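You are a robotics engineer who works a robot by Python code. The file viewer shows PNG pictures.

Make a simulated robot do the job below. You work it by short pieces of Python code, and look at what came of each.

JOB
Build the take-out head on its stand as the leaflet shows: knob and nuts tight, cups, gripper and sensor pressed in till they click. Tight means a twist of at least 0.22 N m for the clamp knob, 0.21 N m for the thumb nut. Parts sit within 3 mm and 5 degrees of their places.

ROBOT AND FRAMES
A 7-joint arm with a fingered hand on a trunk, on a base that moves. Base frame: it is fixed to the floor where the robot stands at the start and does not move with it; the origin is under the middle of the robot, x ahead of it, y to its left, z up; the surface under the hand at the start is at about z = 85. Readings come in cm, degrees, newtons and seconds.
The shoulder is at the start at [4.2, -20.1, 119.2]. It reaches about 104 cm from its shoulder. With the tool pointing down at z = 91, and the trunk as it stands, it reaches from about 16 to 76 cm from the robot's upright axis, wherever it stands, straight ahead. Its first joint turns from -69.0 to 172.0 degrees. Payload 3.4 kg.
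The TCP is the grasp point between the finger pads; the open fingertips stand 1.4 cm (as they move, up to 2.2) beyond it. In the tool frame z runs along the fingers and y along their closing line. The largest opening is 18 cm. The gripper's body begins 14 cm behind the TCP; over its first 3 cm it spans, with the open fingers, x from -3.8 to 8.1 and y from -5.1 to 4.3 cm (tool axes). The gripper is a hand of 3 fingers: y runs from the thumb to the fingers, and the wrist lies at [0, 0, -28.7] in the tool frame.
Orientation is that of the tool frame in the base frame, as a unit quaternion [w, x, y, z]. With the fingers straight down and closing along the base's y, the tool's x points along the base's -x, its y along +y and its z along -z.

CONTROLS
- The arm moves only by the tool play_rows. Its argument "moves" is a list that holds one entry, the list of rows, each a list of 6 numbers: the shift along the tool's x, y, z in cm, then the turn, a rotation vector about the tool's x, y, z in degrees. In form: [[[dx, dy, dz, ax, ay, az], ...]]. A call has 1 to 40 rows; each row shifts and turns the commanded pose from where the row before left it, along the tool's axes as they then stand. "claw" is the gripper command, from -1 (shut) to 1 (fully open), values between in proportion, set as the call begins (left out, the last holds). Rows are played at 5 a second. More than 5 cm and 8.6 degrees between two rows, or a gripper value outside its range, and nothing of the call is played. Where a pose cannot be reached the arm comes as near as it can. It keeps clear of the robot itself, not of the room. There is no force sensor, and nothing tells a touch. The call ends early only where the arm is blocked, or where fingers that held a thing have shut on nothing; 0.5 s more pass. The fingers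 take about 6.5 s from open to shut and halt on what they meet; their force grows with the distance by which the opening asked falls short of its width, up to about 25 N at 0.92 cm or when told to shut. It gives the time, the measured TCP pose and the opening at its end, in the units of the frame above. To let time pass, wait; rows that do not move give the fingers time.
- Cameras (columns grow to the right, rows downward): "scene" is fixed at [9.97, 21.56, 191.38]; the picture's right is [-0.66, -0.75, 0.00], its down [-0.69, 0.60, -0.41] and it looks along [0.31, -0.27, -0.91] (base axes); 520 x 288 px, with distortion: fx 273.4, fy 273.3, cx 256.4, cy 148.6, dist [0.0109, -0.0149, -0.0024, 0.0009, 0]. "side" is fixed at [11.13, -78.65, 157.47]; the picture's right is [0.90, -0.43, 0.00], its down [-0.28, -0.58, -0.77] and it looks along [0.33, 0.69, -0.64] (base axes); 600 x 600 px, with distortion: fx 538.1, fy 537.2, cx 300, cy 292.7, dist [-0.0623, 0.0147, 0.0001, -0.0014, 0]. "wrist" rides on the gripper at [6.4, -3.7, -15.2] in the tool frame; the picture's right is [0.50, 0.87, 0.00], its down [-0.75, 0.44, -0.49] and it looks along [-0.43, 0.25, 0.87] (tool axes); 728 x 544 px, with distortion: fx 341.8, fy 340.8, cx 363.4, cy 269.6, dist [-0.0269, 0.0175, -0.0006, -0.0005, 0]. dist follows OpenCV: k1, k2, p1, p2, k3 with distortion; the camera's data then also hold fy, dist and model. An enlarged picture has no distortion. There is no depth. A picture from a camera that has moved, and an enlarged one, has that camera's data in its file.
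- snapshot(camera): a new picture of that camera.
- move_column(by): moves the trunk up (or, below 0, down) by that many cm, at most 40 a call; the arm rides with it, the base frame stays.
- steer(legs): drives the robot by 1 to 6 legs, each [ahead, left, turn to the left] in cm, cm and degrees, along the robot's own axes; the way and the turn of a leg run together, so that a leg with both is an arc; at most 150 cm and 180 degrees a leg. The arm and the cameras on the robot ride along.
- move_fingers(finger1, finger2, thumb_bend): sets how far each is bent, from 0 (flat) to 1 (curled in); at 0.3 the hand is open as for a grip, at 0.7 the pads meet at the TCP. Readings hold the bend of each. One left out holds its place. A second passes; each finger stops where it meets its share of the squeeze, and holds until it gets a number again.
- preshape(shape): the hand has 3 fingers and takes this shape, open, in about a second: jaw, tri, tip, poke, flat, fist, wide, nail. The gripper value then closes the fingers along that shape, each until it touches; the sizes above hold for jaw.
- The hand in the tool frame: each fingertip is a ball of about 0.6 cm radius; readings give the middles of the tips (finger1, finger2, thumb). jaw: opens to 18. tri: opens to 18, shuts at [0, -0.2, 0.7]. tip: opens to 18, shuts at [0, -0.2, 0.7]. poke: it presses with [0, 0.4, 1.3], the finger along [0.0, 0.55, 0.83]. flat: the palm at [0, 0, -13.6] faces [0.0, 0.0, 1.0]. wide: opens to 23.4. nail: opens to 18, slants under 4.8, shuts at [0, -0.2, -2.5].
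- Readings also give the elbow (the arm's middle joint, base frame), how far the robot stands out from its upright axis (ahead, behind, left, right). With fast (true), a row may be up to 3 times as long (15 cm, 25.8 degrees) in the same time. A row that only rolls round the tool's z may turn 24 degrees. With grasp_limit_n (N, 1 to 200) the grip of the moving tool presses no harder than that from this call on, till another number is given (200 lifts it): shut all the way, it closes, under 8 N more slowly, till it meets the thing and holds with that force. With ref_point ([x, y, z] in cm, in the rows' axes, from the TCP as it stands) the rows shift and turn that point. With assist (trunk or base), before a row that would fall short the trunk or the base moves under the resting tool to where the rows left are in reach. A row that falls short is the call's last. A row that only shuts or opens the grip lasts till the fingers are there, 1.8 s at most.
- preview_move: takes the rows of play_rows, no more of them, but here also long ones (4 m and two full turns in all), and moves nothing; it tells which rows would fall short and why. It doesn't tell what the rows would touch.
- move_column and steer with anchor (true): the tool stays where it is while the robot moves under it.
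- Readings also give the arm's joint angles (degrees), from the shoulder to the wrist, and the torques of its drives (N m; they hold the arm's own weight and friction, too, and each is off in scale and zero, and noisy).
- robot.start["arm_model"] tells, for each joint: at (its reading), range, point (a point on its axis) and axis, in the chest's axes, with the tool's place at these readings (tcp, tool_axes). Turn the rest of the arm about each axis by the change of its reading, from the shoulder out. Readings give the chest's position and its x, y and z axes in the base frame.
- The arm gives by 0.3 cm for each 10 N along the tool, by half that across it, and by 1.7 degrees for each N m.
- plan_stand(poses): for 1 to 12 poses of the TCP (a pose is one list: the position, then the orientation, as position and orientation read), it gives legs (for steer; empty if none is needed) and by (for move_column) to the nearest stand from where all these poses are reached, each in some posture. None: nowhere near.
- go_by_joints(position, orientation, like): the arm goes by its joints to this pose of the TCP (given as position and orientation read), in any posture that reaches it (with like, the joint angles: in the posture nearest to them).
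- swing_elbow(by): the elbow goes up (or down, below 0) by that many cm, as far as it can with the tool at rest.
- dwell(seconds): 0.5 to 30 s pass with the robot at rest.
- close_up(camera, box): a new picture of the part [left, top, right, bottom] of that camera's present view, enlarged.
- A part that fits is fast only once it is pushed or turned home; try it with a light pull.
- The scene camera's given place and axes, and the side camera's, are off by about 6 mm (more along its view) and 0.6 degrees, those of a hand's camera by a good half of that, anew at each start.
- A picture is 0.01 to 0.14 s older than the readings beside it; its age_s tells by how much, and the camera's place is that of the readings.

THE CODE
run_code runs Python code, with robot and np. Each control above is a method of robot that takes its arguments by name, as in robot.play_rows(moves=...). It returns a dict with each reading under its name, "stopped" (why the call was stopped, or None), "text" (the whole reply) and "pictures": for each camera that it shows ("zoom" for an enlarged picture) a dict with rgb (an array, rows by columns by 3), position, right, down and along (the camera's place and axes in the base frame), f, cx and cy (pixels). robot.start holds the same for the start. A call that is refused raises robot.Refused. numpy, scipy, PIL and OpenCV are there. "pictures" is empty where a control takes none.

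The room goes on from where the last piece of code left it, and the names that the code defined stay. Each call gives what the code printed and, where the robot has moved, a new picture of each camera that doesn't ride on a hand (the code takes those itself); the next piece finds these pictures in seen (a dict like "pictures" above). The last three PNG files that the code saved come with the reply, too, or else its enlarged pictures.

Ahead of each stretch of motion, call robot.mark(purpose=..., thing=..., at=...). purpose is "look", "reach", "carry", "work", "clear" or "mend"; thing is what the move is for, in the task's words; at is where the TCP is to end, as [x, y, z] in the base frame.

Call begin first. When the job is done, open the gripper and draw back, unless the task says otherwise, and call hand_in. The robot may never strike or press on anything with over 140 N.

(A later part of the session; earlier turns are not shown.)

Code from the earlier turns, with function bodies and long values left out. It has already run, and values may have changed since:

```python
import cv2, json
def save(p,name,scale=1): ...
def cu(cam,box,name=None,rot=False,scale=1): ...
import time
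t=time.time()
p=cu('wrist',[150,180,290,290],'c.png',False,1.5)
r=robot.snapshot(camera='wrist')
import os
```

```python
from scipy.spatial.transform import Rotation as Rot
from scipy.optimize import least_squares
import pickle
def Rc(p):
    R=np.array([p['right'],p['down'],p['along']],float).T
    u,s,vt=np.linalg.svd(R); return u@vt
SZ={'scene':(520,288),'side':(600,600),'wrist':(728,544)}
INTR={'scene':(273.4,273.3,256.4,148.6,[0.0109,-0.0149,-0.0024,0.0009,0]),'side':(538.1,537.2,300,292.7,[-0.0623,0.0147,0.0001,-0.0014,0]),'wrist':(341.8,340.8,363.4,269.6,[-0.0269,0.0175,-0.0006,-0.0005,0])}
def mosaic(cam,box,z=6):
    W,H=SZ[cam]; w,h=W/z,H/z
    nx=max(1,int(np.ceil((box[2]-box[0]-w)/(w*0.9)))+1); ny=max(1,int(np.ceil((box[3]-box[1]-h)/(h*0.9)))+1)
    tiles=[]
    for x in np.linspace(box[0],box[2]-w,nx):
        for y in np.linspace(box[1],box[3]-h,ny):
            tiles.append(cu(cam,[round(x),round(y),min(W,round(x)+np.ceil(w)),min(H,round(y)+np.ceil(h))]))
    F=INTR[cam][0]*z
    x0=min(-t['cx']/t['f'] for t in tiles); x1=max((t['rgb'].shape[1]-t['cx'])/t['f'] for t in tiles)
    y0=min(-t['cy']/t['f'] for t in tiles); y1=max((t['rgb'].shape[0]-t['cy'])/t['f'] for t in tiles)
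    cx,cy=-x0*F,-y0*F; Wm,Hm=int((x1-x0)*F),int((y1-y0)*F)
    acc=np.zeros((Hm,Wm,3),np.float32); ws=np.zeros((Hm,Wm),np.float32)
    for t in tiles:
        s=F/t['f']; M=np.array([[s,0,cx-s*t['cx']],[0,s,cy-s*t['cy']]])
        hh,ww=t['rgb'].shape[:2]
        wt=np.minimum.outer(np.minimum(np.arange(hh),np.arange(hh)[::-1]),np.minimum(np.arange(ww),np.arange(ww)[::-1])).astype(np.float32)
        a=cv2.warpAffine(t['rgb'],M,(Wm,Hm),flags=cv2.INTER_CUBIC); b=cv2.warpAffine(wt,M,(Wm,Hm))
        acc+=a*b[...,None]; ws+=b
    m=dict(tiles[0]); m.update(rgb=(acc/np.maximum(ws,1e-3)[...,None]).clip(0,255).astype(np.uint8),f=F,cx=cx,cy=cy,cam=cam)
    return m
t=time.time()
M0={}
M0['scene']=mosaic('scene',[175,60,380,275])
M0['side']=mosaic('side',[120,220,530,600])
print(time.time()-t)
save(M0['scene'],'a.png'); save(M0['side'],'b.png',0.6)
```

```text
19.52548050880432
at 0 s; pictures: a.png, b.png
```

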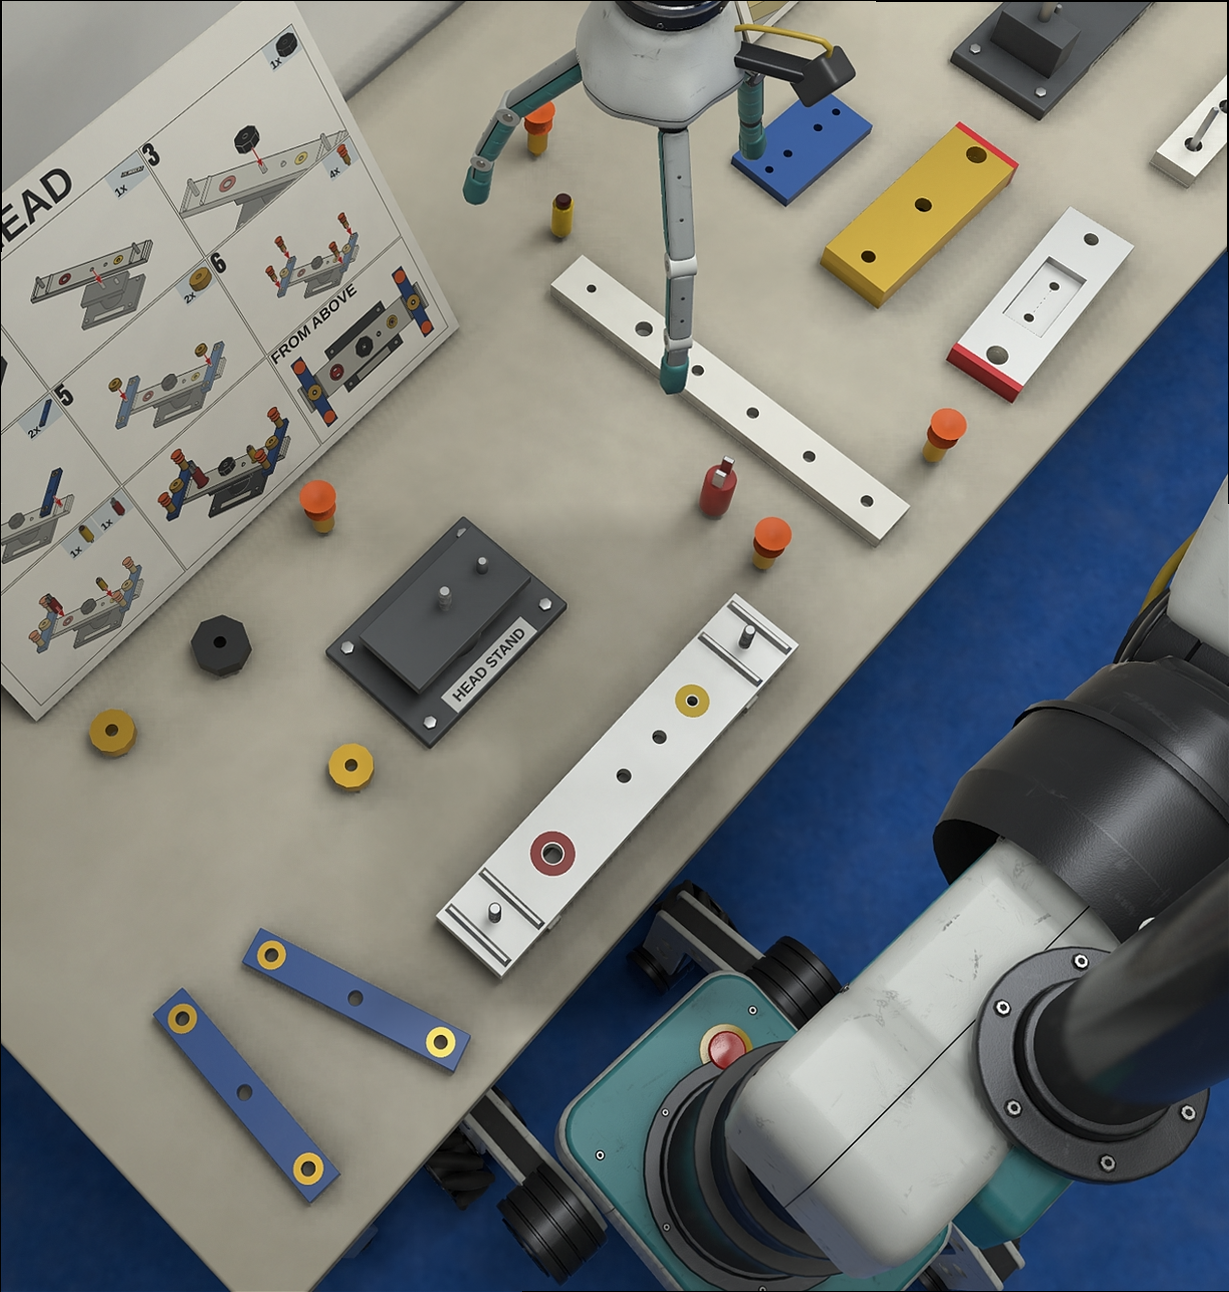

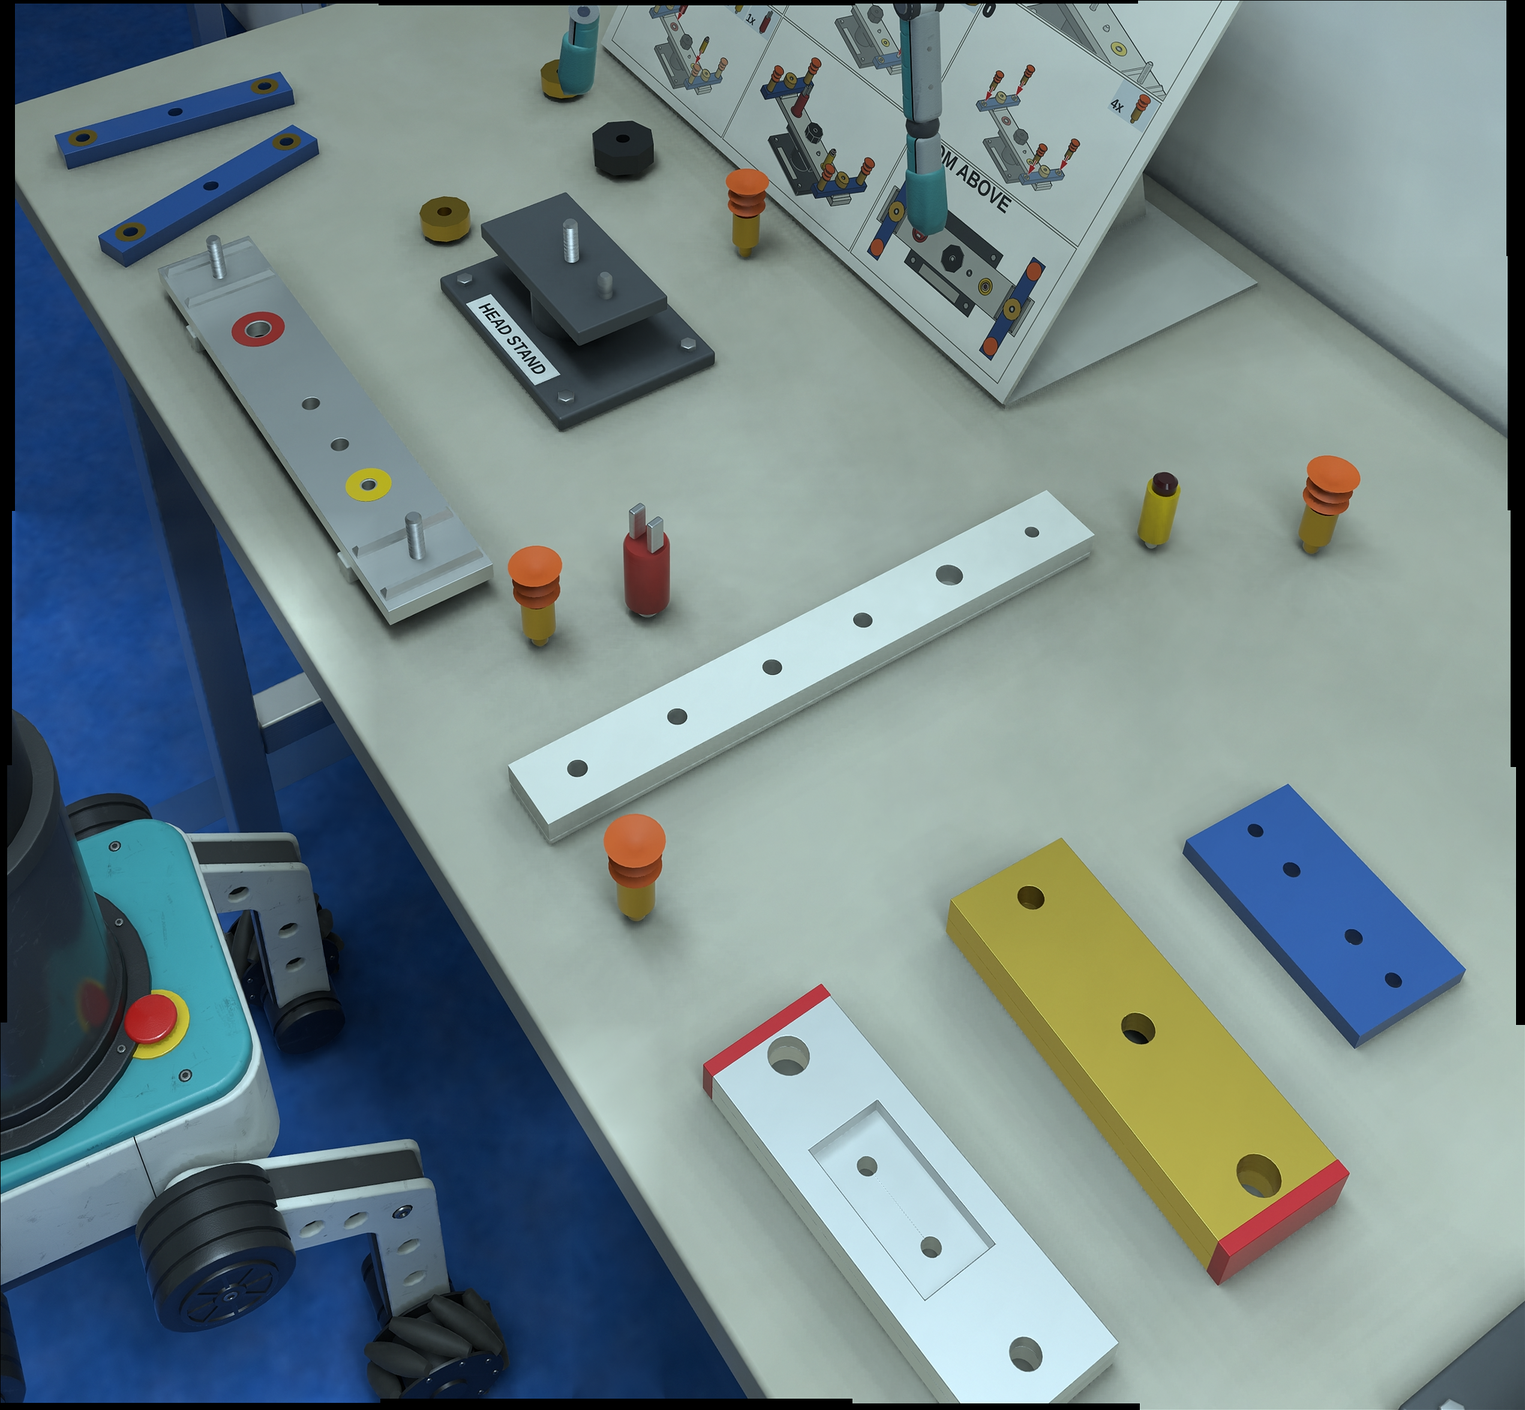

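```python
t=time.time()
M0['wrist']=mosaic('wrist',[0,0,728,400],z=5)
print(time.time()-t)
save(M0['wrist'],'a.png',0.45)
pickle.dump(M0,open('M0.pkl','wb'))
print(robot.start['position'],robot.start['orientation'])
```

```text
16.32056713104248
[45.72, -20.14, 112.14] [-0.001, 0.0, 1.0, 0.001]
at 0 s; pictures: a.png
```

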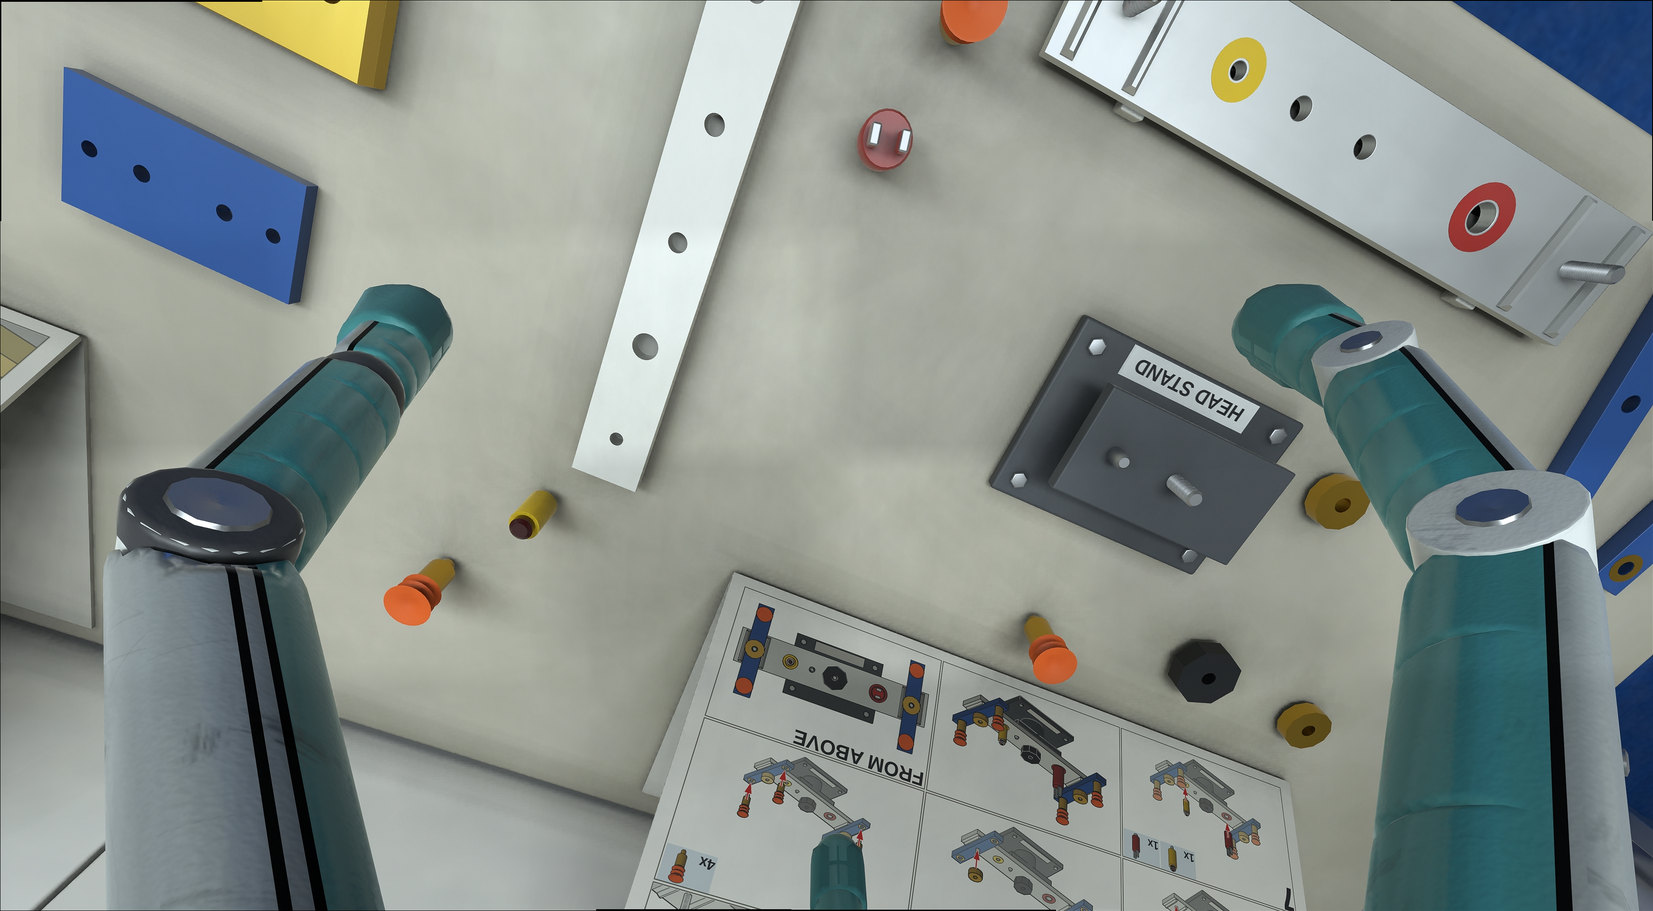

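```python
from scipy.ndimage import map_coordinates, gaussian_filter
def qR(q): return Rot.from_quat([q[1],q[2],q[3],q[0]]).as_matrix()
CORR={'scene':np.zeros(6),'side':np.zeros(6),'wrist':np.zeros(6)}  # camera-frame shift (cm), rotvec (rad)
def pose(p,corr=None):
    c=(corr or CORR)[p['cam']]; R=Rc(p)
    return np.array(p['position'])+R@c[:3], R@Rot.from_rotvec(c[3:6]).as_matrix()
def proj(p,X,corr=None):
    o,R=pose(p,corr); v=(np.asarray(X,float)-o)@R
    return np.stack([p['cx']+p['f']*v[...,0]/v[...,2],p['cy']+p['f']*v[...,1]/v[...,2]],-1)
def ray(p,uv,corr=None):
    o,R=pose(p,corr); d=R@np.array([(uv[0]-p['cx'])/p['f'],(uv[1]-p['cy'])/p['f'],1]); return o,d/np.linalg.norm(d)
def onz(p,uv,z,corr=None):
    o,d=ray(p,uv,corr); return o+d*(z-o[2])/d[2]
def tri(obs,corr=None):
    A=np.zeros((3,3));b=np.zeros(3)
    for p,uv in obs:
        o,d=ray(p,uv,corr); P=np.eye(3)-np.outer(d,d); A+=P;b+=P@o
    return np.linalg.solve(A,b)
def samp(p,X):
    uv=proj(p,X).astype(np.float32)
    return cv2.remap(p['rgb'],uv[...,0],uv[...,1],cv2.INTER_CUBIC)
def ortho(p,c,half,ppc=60):
    n=int(2*half*ppc); g=(np.arange(n)-(n-1)/2)/ppc
    X=np.stack([c[0]-g[:,None]+0*g[None,:],c[1]-g[None,:]+0*g[:,None],np.full((n,n),c[2])],-1) # up=+x, left=+y
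    return samp(p,X)
def fitcirc(p,c,r,tol=0.3,it=3,arc=None,fixr=False):
    c=np.array(c,float)
    for k in range(it):
        th=np.linspace(0,2*np.pi,120,endpoint=False) if arc is None else np.radians(np.linspace(arc[0],arc[1],90))
        t=tol if k==0 else max(tol*0.4,0.04/r)
        rs=np.linspace(r*(1-t),r*(1+t),61)
        X=c+np.stack([np.cos(th)[:,None]*rs,np.sin(th)[:,None]*rs,0*th[:,None]*rs],-1)
        uv=proj(p,X); I=np.stack([map_coordinates(p['rgb'][...,j],[uv[...,1],uv[...,0]],order=1,output=float) for j in range(3)],-1)
        step=np.linalg.norm(uv[:,1]-uv[:,0],axis=-1).mean()
        G=np.linalg.norm(gaussian_filter(I,(0.7,max(0.8/step,0.8),0),order=(0,1,0),mode='nearest'),axis=-1)
        j=G.argmax(1); P=X[np.arange(len(th)),j,:2]
        f=lambda q:np.hypot(P[:,0]-q[0],P[:,1]-q[1])-(r if fixr else q[2])
        s=least_squares(f,[c[0],c[1],r],loss='cauchy',f_scale=0.015)
        c[:2]=s.x[:2]; r=r if fixr else s.x[2]
    return c,r,np.median(abs(s.fun))
F0={'yel':(1.2,(692,701),(368,485),(1239,70)),'bpin':(.47,(659,737),(340,444),(1301,108)),'bctr':(.47,(624,776),(311,404),(1365,147)),'red':(1.45,(553,853),(258,329),(1482,217)),
'w1':(.35,(591,289),(1032,532),(616,439)),'w2':(.6,(644,329),(949,575),(645,346)),'w3':(.43,(697,370),(863,620),(678,243)),'w4':(.43,(752,413),(772,667),(715,125)),'w5':(.43,(809,456),(677,716),None),'w6':(.43,(867,501),(577,768),None),
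'b1':(.35,(769,170),(1255,830),(273,236)),'b2':(.38,(788,154),(1292,870),(224,213)),'b3':(.38,(818,128),(1354,937),(142,173)),'b4':(.35,(836,112),(1394,980),(89,149)),
'nutA':(.4,(351,765),(444,212),(1343,506)),'nutB':(.4,(112,730),None,(1309,731)),'knob':(.4,(219,642),(623,139),(1209,678)),
'stud':(.3,(444,591),(570,224),(1194,497)),'pin':(.25,(482,562),(605,276),(1124,462)),
'a1f':(.95,(271,955),(286,142),None),'a1c':(.47,(355,998),(211,186),(1631,404)),'a1n':(.95,(441,1042),(130,232),None),
'a2f':(.95,(182,1018),(264,87),(1626,568)),'a2c':(.47,(244,1093),(175,112),None),'a2n':(.95,(308,1168),(83,138),None),
'c1':(1.2,(317,496),(747,181),(1054,665)),'c2':(1.2,(772,534),(535,565),None),'c3':(1.2,(948,426),(634,840),None),'c4':(1.2,None,(1333,474),(408,605)),
'y1':(.55,(868,257),(1030,897),None),'y2':(.65,(923,205),(1138,1028),None),'y3':(.8,(976,154),(1259,1175),None),'v1':(.8,(997,355),(788,1055),None),'v2':(.55,(1091,239),(1026,1353),None)}
OBS={};PT={}
tiles=[]
for n,(r,*uvs) in F0.items():
    obs=[(M0[c],(np.array(uv)+0.5)/s-0.5) for c,s,uv in zip(['scene','side','wrist'],[1,.6,.45],uvs) if uv]
    X=tri(obs); o2=[];txt=''
    for p,uv in obs:
        c,rr,e=fitcirc(p,onz(p,uv,X[2]),r,tol=0.3 if r<0.9 else 0.15)
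        o2.append((p,proj(p,c))); txt+=f" {p['cam']} r={rr:.3f} e={e:.3f}"
        im=ortho(p,c,rr*1.6,ppc=50/(rr*1.6)+1e-6).copy(); cv2.circle(im,(50,50),31,(0,255,0),1); cv2.putText(im,n,(2,12),0,0.4,(255,0,0)); tiles.append(im)
    OBS[n]=o2; PT[n]=tri(o2); print(n,PT[n].round(2),txt)
def sheet(tiles,nc):
    tiles=list(tiles)
    while len(tiles)%nc: tiles.append(tiles[0]*0)
    return np.vstack([np.hstack(tiles[i:i+nc]) for i in range(0,len(tiles),nc)])
save(sheet(tiles,12),'a.png')
```

```text
yel [ 27.03 -11.18  87.24]  scene r=1.148 e=0.002 side r=1.136 e=0.003 wrist r=1.151 e=0.002
bpin [26.65 -7.83 87.23]  scene r=0.474 e=0.003 side r=0.456 e=0.004 wrist r=0.474 e=0.004
bctr [26.26 -4.29 87.25]  scene r=0.478 e=0.003 side r=0.465 e=0.004 wrist r=0.481 e=0.004
red [25.5   2.59 87.3 ]  scene r=1.441 e=0.003 side r=1.431 e=0.003 wrist r=1.446 e=0.003
w1 [ 55.49 -28.03  86.55]  scene r=0.348 e=0.002 side r=0.351 e=0.001 wrist r=0.358 e=0.001
w2 [ 50.34 -28.61  86.53]  scene r=0.647 e=0.003 side r=0.648 e=0.000 wrist r=0.658 e=0.000
w3 [ 45.18 -29.19  86.51]  scene r=0.452 e=0.004 side r=0.451 e=0.002 wrist r=0.457 e=0.002
w4 [ 40.02 -29.76  86.49]  scene r=0.446 e=0.003 side r=0.450 e=0.002 wrist r=0.458 e=0.000
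w5 [ 34.94 -30.71  86.56]  scene r=0.447 e=0.003 side r=0.449 e=0.002
w6 [ 29.8  -31.28  86.53]  scene r=0.447 e=0.003 side r=0.450 e=0.002
b1 [ 54.76 -46.26  85.89]  scene r=0.328 e=0.002 side r=0.330 e=0.001 wrist r=0.334 e=0.001
b2 [ 54.88 -48.47  85.89]  scene r=0.356 e=0.002 side r=0.359 e=0.001 wrist r=0.365 e=0.001
b3 [ 55.1  -52.06  85.91]  scene r=0.354 e=0.002 side r=0.358 e=0.002 wrist r=0.364 e=0.001
b4 [ 55.22 -54.26  85.92]  scene r=0.325 e=0.001 side r=0.330 e=0.001 wrist r=0.334 e=0.001
nutA [38.57  8.55 86.81]  scene r=0.421 e=0.003 side r=0.422 e=0.002 wrist r=0.429 e=0.002
nutB [50.68 18.87 87.82]  scene r=0.417 e=0.003 wrist r=0.417 e=0.002
knob [50.83  9.91 87.39]  scene r=0.421 e=0.002 side r=0.421 e=0.002 wrist r=0.428 e=0.002
stud [42.   -2.6  92.65]  scene r=0.300 e=0.003 side r=0.401 e=0.010 wrist r=0.361 e=0.012
pin [42.43 -6.1  91.47]  scene r=0.250 e=0.003 side r=0.291 e=0.013 wrist r=0.252 e=0.000
a1f [32.52 19.89 85.76]  scene r=0.903 e=0.002 side r=0.898 e=0.002
a1c [26.95 17.68 86.3 ]  scene r=0.486 e=0.002 side r=0.454 e=0.004 wrist r=0.465 e=0.002
a1n [21.51 15.24 85.7 ]  scene r=0.904 e=0.001 side r=0.898 e=0.003
a2f [32.97 26.49 86.35]  scene r=0.897 e=0.002 side r=0.897 e=0.003 wrist r=0.903 e=0.005
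a2c [27.1  26.23 85.64]  scene r=0.488 e=0.003 side r=0.458 e=0.002
a2n [21.13 25.99 85.61]  scene r=0.905 e=0.002 side r=0.900 e=0.002
c1 [53.63 -1.05 90.61]  scene r=1.245 e=0.003 side r=1.231 e=0.003 wrist r=1.249 e=0.002
c2 [ 31.53 -22.84  90.25]  scene r=1.245 e=0.002 side r=1.238 e=0.002
c3 [ 29.46 -37.97  90.36]  scene r=1.245 e=0.004 side r=1.240 e=0.002
c4 [ 68.7  -33.66  89.64]  side r=1.253 e=0.003 wrist r=1.286 e=0.003
y1 [ 43.6  -45.63  87.54]  scene r=0.540 e=0.005 side r=0.541 e=0.002
y2 [ 44.08 -52.16  87.62]  scene r=0.637 e=0.005 side r=0.639 e=0.003
y3 [ 44.57 -58.68  87.68]  scene r=0.791 e=0.003 side r=0.790 e=0.003
v1 [ 31.69 -46.98  86.87]  scene r=0.804 e=0.003 side r=0.806 e=0.003
v2 [ 33.81 -59.9   87.03]  scene r=0.551 e=0.004 side r=0.558 e=0.002
at 0 s; pictures: a.png
```

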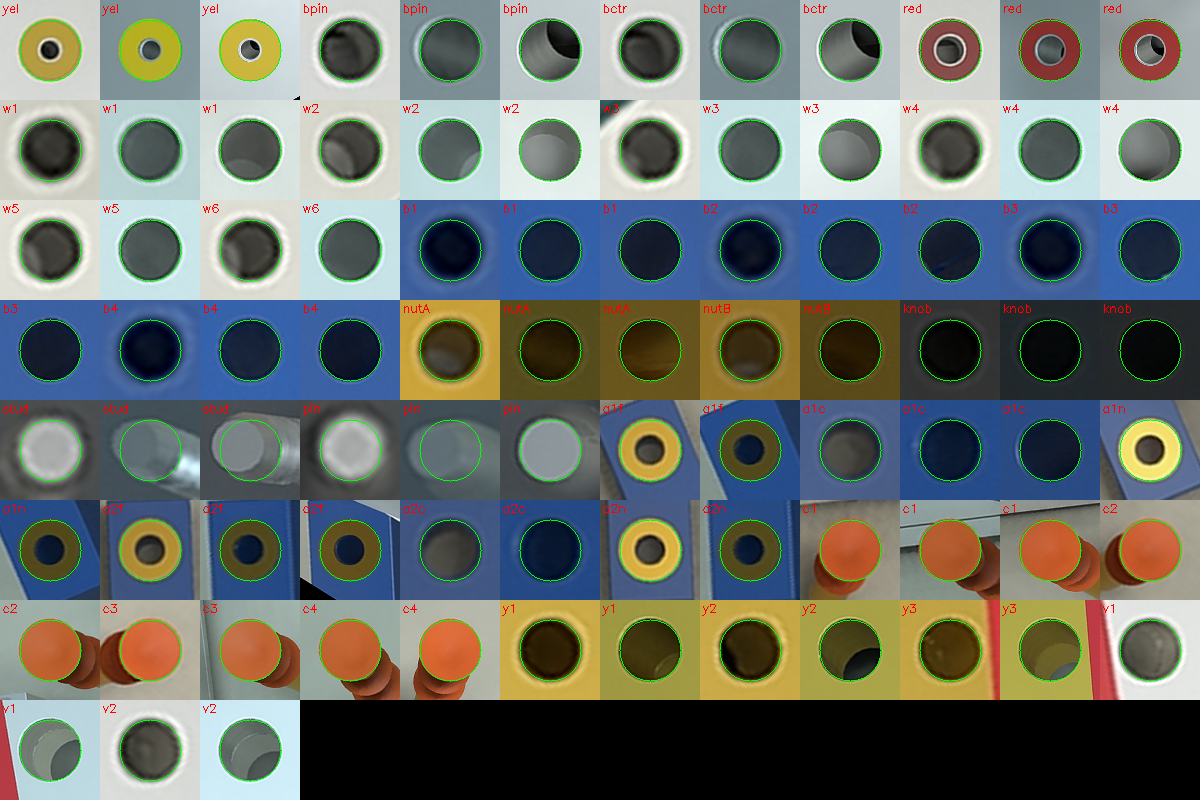

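```python
OBS['stud']=[o for o in OBS['stud'] if o[0]['cam']=='scene']
p=M0['wrist']; c,rr,e=fitcirc(p,onz(p,(1194/.45,497/.45),92.65),0.3,tol=0.2); print(rr,e); OBS['stud'].append((p,proj(p,c)))
OBS['pin']=[o for o in OBS['pin'] if o[0]['cam']!='side']
GROUPS=[['yel','red'],['bpin','bctr'],['w1','w2','w3','w4','w5','w6'],['b1','b2','b3','b4'],['nutA','nutB'],['a1f','a1n','a2f','a2n'],['a1c','a2c'],['c1','c2','c3','c4'],['y1','y2','y3'],['v1','v2']]
DIST=[]
def BA(verbose=True):
    names=list(OBS); idx={n:i for i,n in enumerate(names)}
    def unpack(x): return {'scene':x[:6],'side':x[6:12],'wrist':x[12:18]},x[18:].reshape(-1,3)
    def res(x):
        corr,P=unpack(x); out=[]
        for n in names:
            for p,uv in OBS[n]: out+=list((proj(p,P[idx[n]],corr)-uv)/0.4)
        for g in GROUPS:
            z=np.array([P[idx[n],2] for n in g]); out+=list((z-z.mean())/0.01)
        for a,b,d in DIST: out.append((np.linalg.norm(P[idx[a]]-P[idx[b]])-d)/0.01)
        for c,s in (('scene',1),('side',1),('wrist',.55)):
            out+=list(corr[c][:3]/(np.array([.35,.35,.6])*s))+list(corr[c][3:]/np.radians(0.4*s))
        return np.array(out)
    x0=np.r_[CORR['scene'],CORR['side'],CORR['wrist'],np.ravel([PT[n] for n in names])]
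    s=least_squares(res,x0,loss='soft_l1',f_scale=2)
    corr,P=unpack(s.x)
    for c in corr: CORR[c]=corr[c].copy(); print(c,corr[c][:3].round(2),np.degrees(corr[c][3:]).round(2))
    for n in names:
        PT[n]=P[idx[n]].copy()
        if verbose: print(n,PT[n].round(2),[np.round(np.linalg.norm(proj(p,PT[n])-uv),1).item() for p,uv in OBS[n]])
BA()
d=lambda a,b:round(np.linalg.norm(PT[a][:2]-PT[b][:2]),3)
print(d('a1f','a1n'),d('a2f','a2n'),d('bctr','bpin'),d('stud','pin'),d('bctr','red'),d('bctr','yel'))
```

```text
0.3275358616287078 0.01307995180719873
scene [-0.03  0.22 -0.1 ] [-0.32 -0.07 -0.18]
side [-0.33 -0.35  0.14] [0.21 0.01 0.28]
wrist [-0.2  -0.02  0.12] [ 0.3   0.17 -0.04]
yel [ 26.79 -10.78  87.37] [0.2, 0.1, 0.1]
bpin [26.41 -7.43 87.33] [0.1, 0.1, 0.0]
bctr [26.01 -3.87 87.34] [0.0, 0.0, 0.0]
red [25.24  3.04 87.37] [0.1, 0.1, 0.0]
w1 [ 55.16 -27.59  86.75] [0.1, 0.0, 0.0]
w2 [ 50.03 -28.17  86.75] [0.1, 0.0, 0.0]
w3 [ 44.89 -28.74  86.75] [0.2, 0.1, 0.0]
w4 [ 39.76 -29.32  86.75] [0.1, 0.1, 0.0]
w5 [ 34.63 -29.89  86.75] [0.1, 0.0]
w6 [ 29.49 -30.47  86.75] [0.1, 0.0]
b1 [ 54.4  -45.68  86.15] [0.1, 0.1, 0.1]
b2 [ 54.53 -47.86  86.15] [0.1, 0.0, 0.1]
b3 [ 54.74 -51.43  86.15] [0.1, 0.0, 0.0]
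b4 [ 54.87 -53.62  86.15] [0.0, 0.1, 0.0]
nutA [38.34  9.05 86.78] [0.1, 0.1, 0.1]
nutB [50.57 19.54 86.78] [0.2, 0.1]
knob [50.65 10.43 87.28] [0.1, 0.1, 0.1]
stud [41.78 -2.18 92.58] [1.3, 0.3]
pin [42.21 -5.66 91.52] [0.3, 0.1]
a1f [32.15 20.51 86.39] [0.1, 0.0]
a1c [26.67 18.19 86.36] [0.3, 0.1, 0.2]
a1n [21.18 15.86 86.39] [0.0, 0.0]
a2f [32.71 27.04 86.39] [0.0, 0.2, 0.1]
a2c [26.75 26.79 86.37] [0.1, 0.1]
a2n [20.8  26.53 86.39] [0.1, 0.1]
c1 [53.45 -0.59 90.52] [0.1, 0.1, 0.1]
c2 [ 31.23 -22.05  90.52] [0.1, 0.0]
c3 [ 29.18 -37.15  90.52] [0.2, 0.0]
c4 [ 67.91 -33.5   90.52] [0.1, 0.0]
y1 [ 43.33 -44.82  87.52] [0.0, 0.0]
y2 [ 43.83 -51.36  87.52] [0.1, 0.0]
y3 [ 44.33 -57.89  87.52] [0.1, 0.0]
v1 [ 31.41 -46.16  86.92] [0.1, 0.0]
v2 [ 33.55 -59.09  86.92] [0.1, 0.0]
11.913 11.921 3.579 3.498 6.953 6.957
at 0 s; pictures: none, as the robot has not moved
```

```python
DIST=[('a1f','a1n',12),('a2f','a2n',12),('red','yel',14)]
so=OBS.pop('stud'); BA(False)
p=M0['wrist']
c,rr,e=fitcirc(p,onz(p,(1194.5/.45,497.5/.45),92.6),0.3,tol=0.12,fixr=True); print(c,rr,e)
OBS['stud']=[so[0],(p,proj(p,c))]; PT['stud']=tri(OBS['stud']); BA()
def vview(p,c,z0,z1,hw=2.0,ppc=100,grid=True):
    o,R=pose(p); h=np.r_[(np.array(c)-o)[:2],0]; D=np.linalg.norm(h); h/=D; rt=np.array([h[1],-h[0],0])
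    us=np.arange(-hw*ppc,hw*ppc)/ppc; zs=z1-np.arange(int((z1-z0)*ppc))/ppc
    X=np.array([c[0],c[1],0])+us[None,:,None]*rt+zs[:,None,None]*np.array([0,0,1.])
    im=samp(p,X).copy()
    if grid:
        for z in np.arange(np.ceil(z0*2)/2,z1,0.5):
            y=int(round((z1-z)*ppc)); cv2.line(im,(0,y),(25,y),(255,0,0),1); cv2.line(im,(int(hw*ppc)-4,y),(int(hw*ppc)+4,y),(0,0,255),1)
            if z%1==0: cv2.putText(im,str(int(z)),(26,y+4),0,0.45,(255,0,0))
        for u in np.arange(-np.floor(hw),hw,0.5): x=int(round((u+hw)*ppc)); cv2.line(im,(x,0),(x,12),(255,0,0),1)
        cv2.putText(im,'tan %.2f'%((o[2]-(z0+z1)/2)/D),(60,30),0,0.5,(255,0,0))
    return im
S=M0['side']
PT['sens']=tri([(M0['side'],(1165/.6,481/.6)),(M0['wrist'],(521/.45,527.5/.45))])
PT['grip']=tri([(M0['side'],(647/.6,513/.6)),(M0['wrist'],(890/.45,137/.45))])
print(PT['sens'],PT['grip'])
save(np.hstack([vview(S,PT[n],83.5,92.5,1.7) for n in ['c1','c2','sens','grip']]),'a.png')
save(np.hstack([vview(S,PT[n],83,89.5,2.4) for n in ['knob','nutA']]+[vview(S,PT['stud'],87,93.5,2.4)]),'b.png')
```

```text
scene [-0.21  0.23 -0.59] [-0.39 -0.05 -0.22]
side [-0.29 -0.18 -0.2 ] [ 0.24 -0.02  0.26]
wrist [-0.2  -0.04  0.2 ] [ 0.26  0.19 -0.06]
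[41.76407186 -2.22668791 92.6       ] 0.3 0.018010699128188395
scene [-0.14  0.35 -0.54] [-0.32 -0.08 -0.18]
side [-0.29 -0.21 -0.23] [0.21 0.01 0.27]
wrist [-0.23 -0.01  0.21] [ 0.3   0.17 -0.05]
yel [ 26.76 -10.7   87.03] [0.2, 0.1, 0.1]
bpin [26.38 -7.32 87.  ] [0.1, 0.1, 0.0]
bctr [25.98 -3.74 87.  ] [0.0, 0.0, 0.0]
red [25.2   3.22 87.03] [0.1, 0.1, 0.0]
w1 [ 55.32 -27.61  86.41] [0.1, 0.0, 0.0]
w2 [ 50.16 -28.19  86.41] [0.1, 0.1, 0.0]
w3 [ 44.99 -28.77  86.41] [0.2, 0.1, 0.0]
w4 [ 39.82 -29.35  86.41] [0.1, 0.1, 0.0]
w5 [ 34.66 -29.93  86.41] [0.1, 0.0]
w6 [ 29.49 -30.51  86.41] [0.1, 0.0]
b1 [ 54.56 -45.82  85.81] [0.1, 0.1, 0.1]
b2 [ 54.69 -48.01  85.81] [0.1, 0.0, 0.1]
b3 [ 54.91 -51.61  85.8 ] [0.1, 0.0, 0.0]
b4 [ 55.04 -53.81  85.8 ] [0.0, 0.1, 0.0]
nutA [38.39  9.27 86.44] [0.1, 0.1, 0.1]
nutB [50.69 19.82 86.44] [0.2, 0.1]
knob [50.78 10.66 86.94] [0.1, 0.1, 0.1]
pin [42.28 -5.53 91.22] [0.3, 0.1]
a1f [32.16 20.8  86.05] [0.1, 0.1]
a1c [26.64 18.46 86.02] [0.3, 0.1, 0.2]
a1n [21.11 16.12 86.05] [0.0, 0.1]
a2f [32.72 27.38 86.05] [0.0, 0.2, 0.1]
a2c [26.72 27.12 86.02] [0.1, 0.1]
a2n [20.73 26.86 86.05] [0.1, 0.1]
c1 [53.6  -0.44 90.2 ] [0.1, 0.1, 0.1]
c2 [ 31.23 -22.03  90.21] [0.1, 0.0]
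c3 [ 29.17 -37.24  90.2 ] [0.2, 0.1]
c4 [ 68.16 -33.56  90.21] [0.1, 0.0]
y1 [ 43.41 -44.95  87.19] [0.0, 0.0]
y2 [ 43.92 -51.53  87.19] [0.1, 0.0]
y3 [ 44.42 -58.11  87.19] [0.1, 0.0]
v1 [ 31.42 -46.3   86.58] [0.1, 0.0]
v2 [ 33.57 -59.32  86.58] [0.1, 0.0]
stud [41.82 -2.06 92.29] [1.8, 0.3]
[ 61.06709361 -29.86495432  89.48373588] [ 36.70258345 -22.55051264  91.68266308]
at 0 s; pictures: a.png, b.png
```

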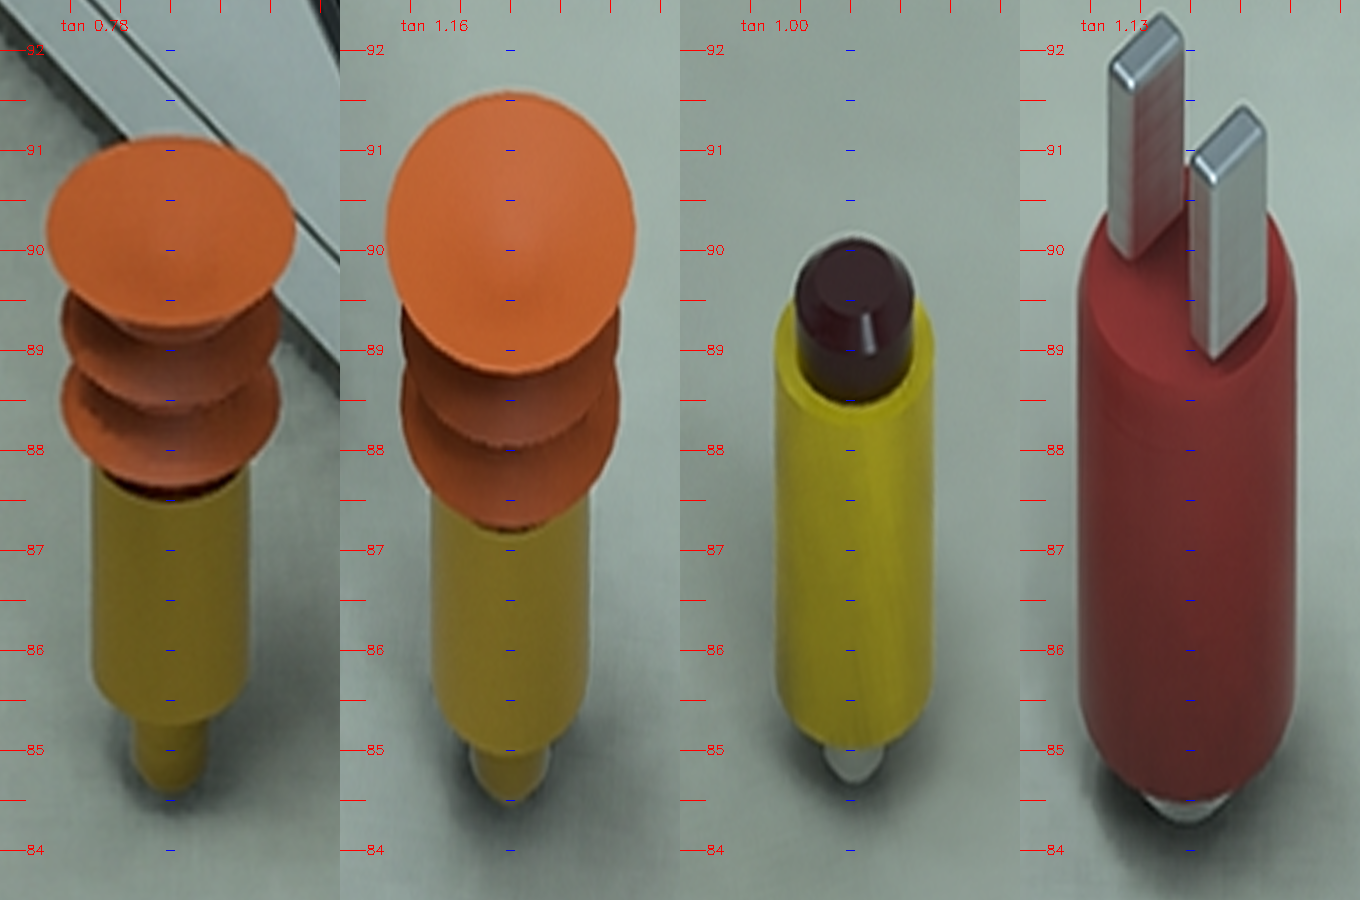

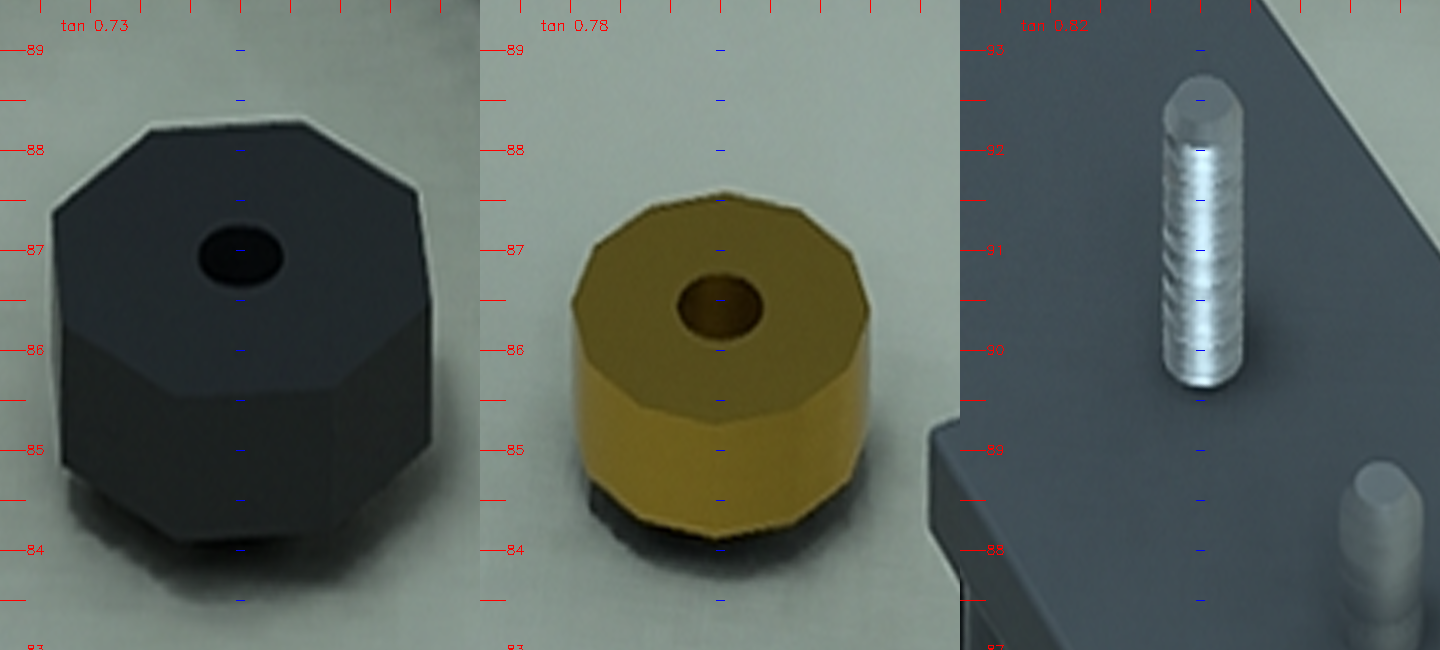

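```python
def og(p,c,half,ppc=100,step=0.5,circ=(),label=None):
    im=ortho(p,c,half,ppc).copy(); n=im.shape[0]; m=(n-1)/2
    k=int(half/step)
    for i in range(-k,k+1):
        for j in range(-k,k+1):
            cv2.circle(im,(int(round((m+i*step*ppc)*8)),int(round((m+j*step*ppc)*8))),16 if i==0==j else 8,(255,0,0) if i==0 or j==0 else (0,200,255),-1,cv2.LINE_AA,3)
    for r in circ: cv2.circle(im,(int(m*8),int(m*8)),int(r*ppc*8),(0,255,0),1,cv2.LINE_AA,3)
    if label: cv2.putText(im,label,(2,14),0,0.5,(255,0,0))
    return im
c=onz(M0['scene'],OBS['stud'][0][1],92.5); print(c)
t1=[og(M0[k],c,1,200,0.2,[.3]) for k in M0]+[og(M0[k],PT['pin'],1,200,0.2,[.25]) for k in M0]
save(sheet(t1,3),'a.png')
def orthoR(p,c,ang,hl,hw,ppc=40,step=1):
    a=np.radians(ang); u=np.array([np.cos(a),np.sin(a),0]); v=np.array([np.sin(a),-np.cos(a),0])
    us=np.arange(-hl*ppc,hl*ppc+1)/ppc; vs=np.arange(-hw*ppc,hw*ppc+1)/ppc
    im=samp(p,np.array(c)+us[None,:,None]*u+vs[:,None,None]*v).copy()
    for i in np.arange(-int(hl/step),int(hl/step)+1)*step:
        for j in np.arange(-int(hw/step),int(hw/step)+1)*step: cv2.circle(im,(int(round((i+hl)*ppc)),int(round((j+hw)*ppc))),1,(255,0,0) if i%5==0 or j==0 else (0,200,255),-1)
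    return im
ang=lambda a,b:np.degrees(np.arctan2(*(np.array(b)-np.array(a))[[1,0]]))
ba=ang(PT['yel'],PT['red']); print(ba)
save(np.vstack([orthoR(M0[k],PT['bctr'],ba,16,4.5,45) for k in M0]),'b.png')
T=np.array(robot.start['position']);R=qR(robot.start['orientation'])
tips=[T+R@np.array(t) for t in robot.start['fingertips']]
ims=[]
for t in tips[1:]:
    uv=(proj(S,t)-[S['cx'],S['cy']])/6+[300,292.7]; p=cu('side',[uv[0]-50,uv[1]-70,uv[0]+50,uv[1]+30]); p['cam']='side'; ims.append(vview(p,t,109.5,118,2.5)); print(t)
ims+=[vview(M0['scene'],tips[0],109.5,118,2.5)]
save(np.hstack(ims),'c.png')
```

```text
[41.85675987 -1.95455132 92.5       ]
96.40857763163037
[ 53.97857304 -15.35857304 111.42304285]
[ 45.71868078 -29.74868078 111.47078264]
at 0 s; pictures: a.png, b.png, c.png
```

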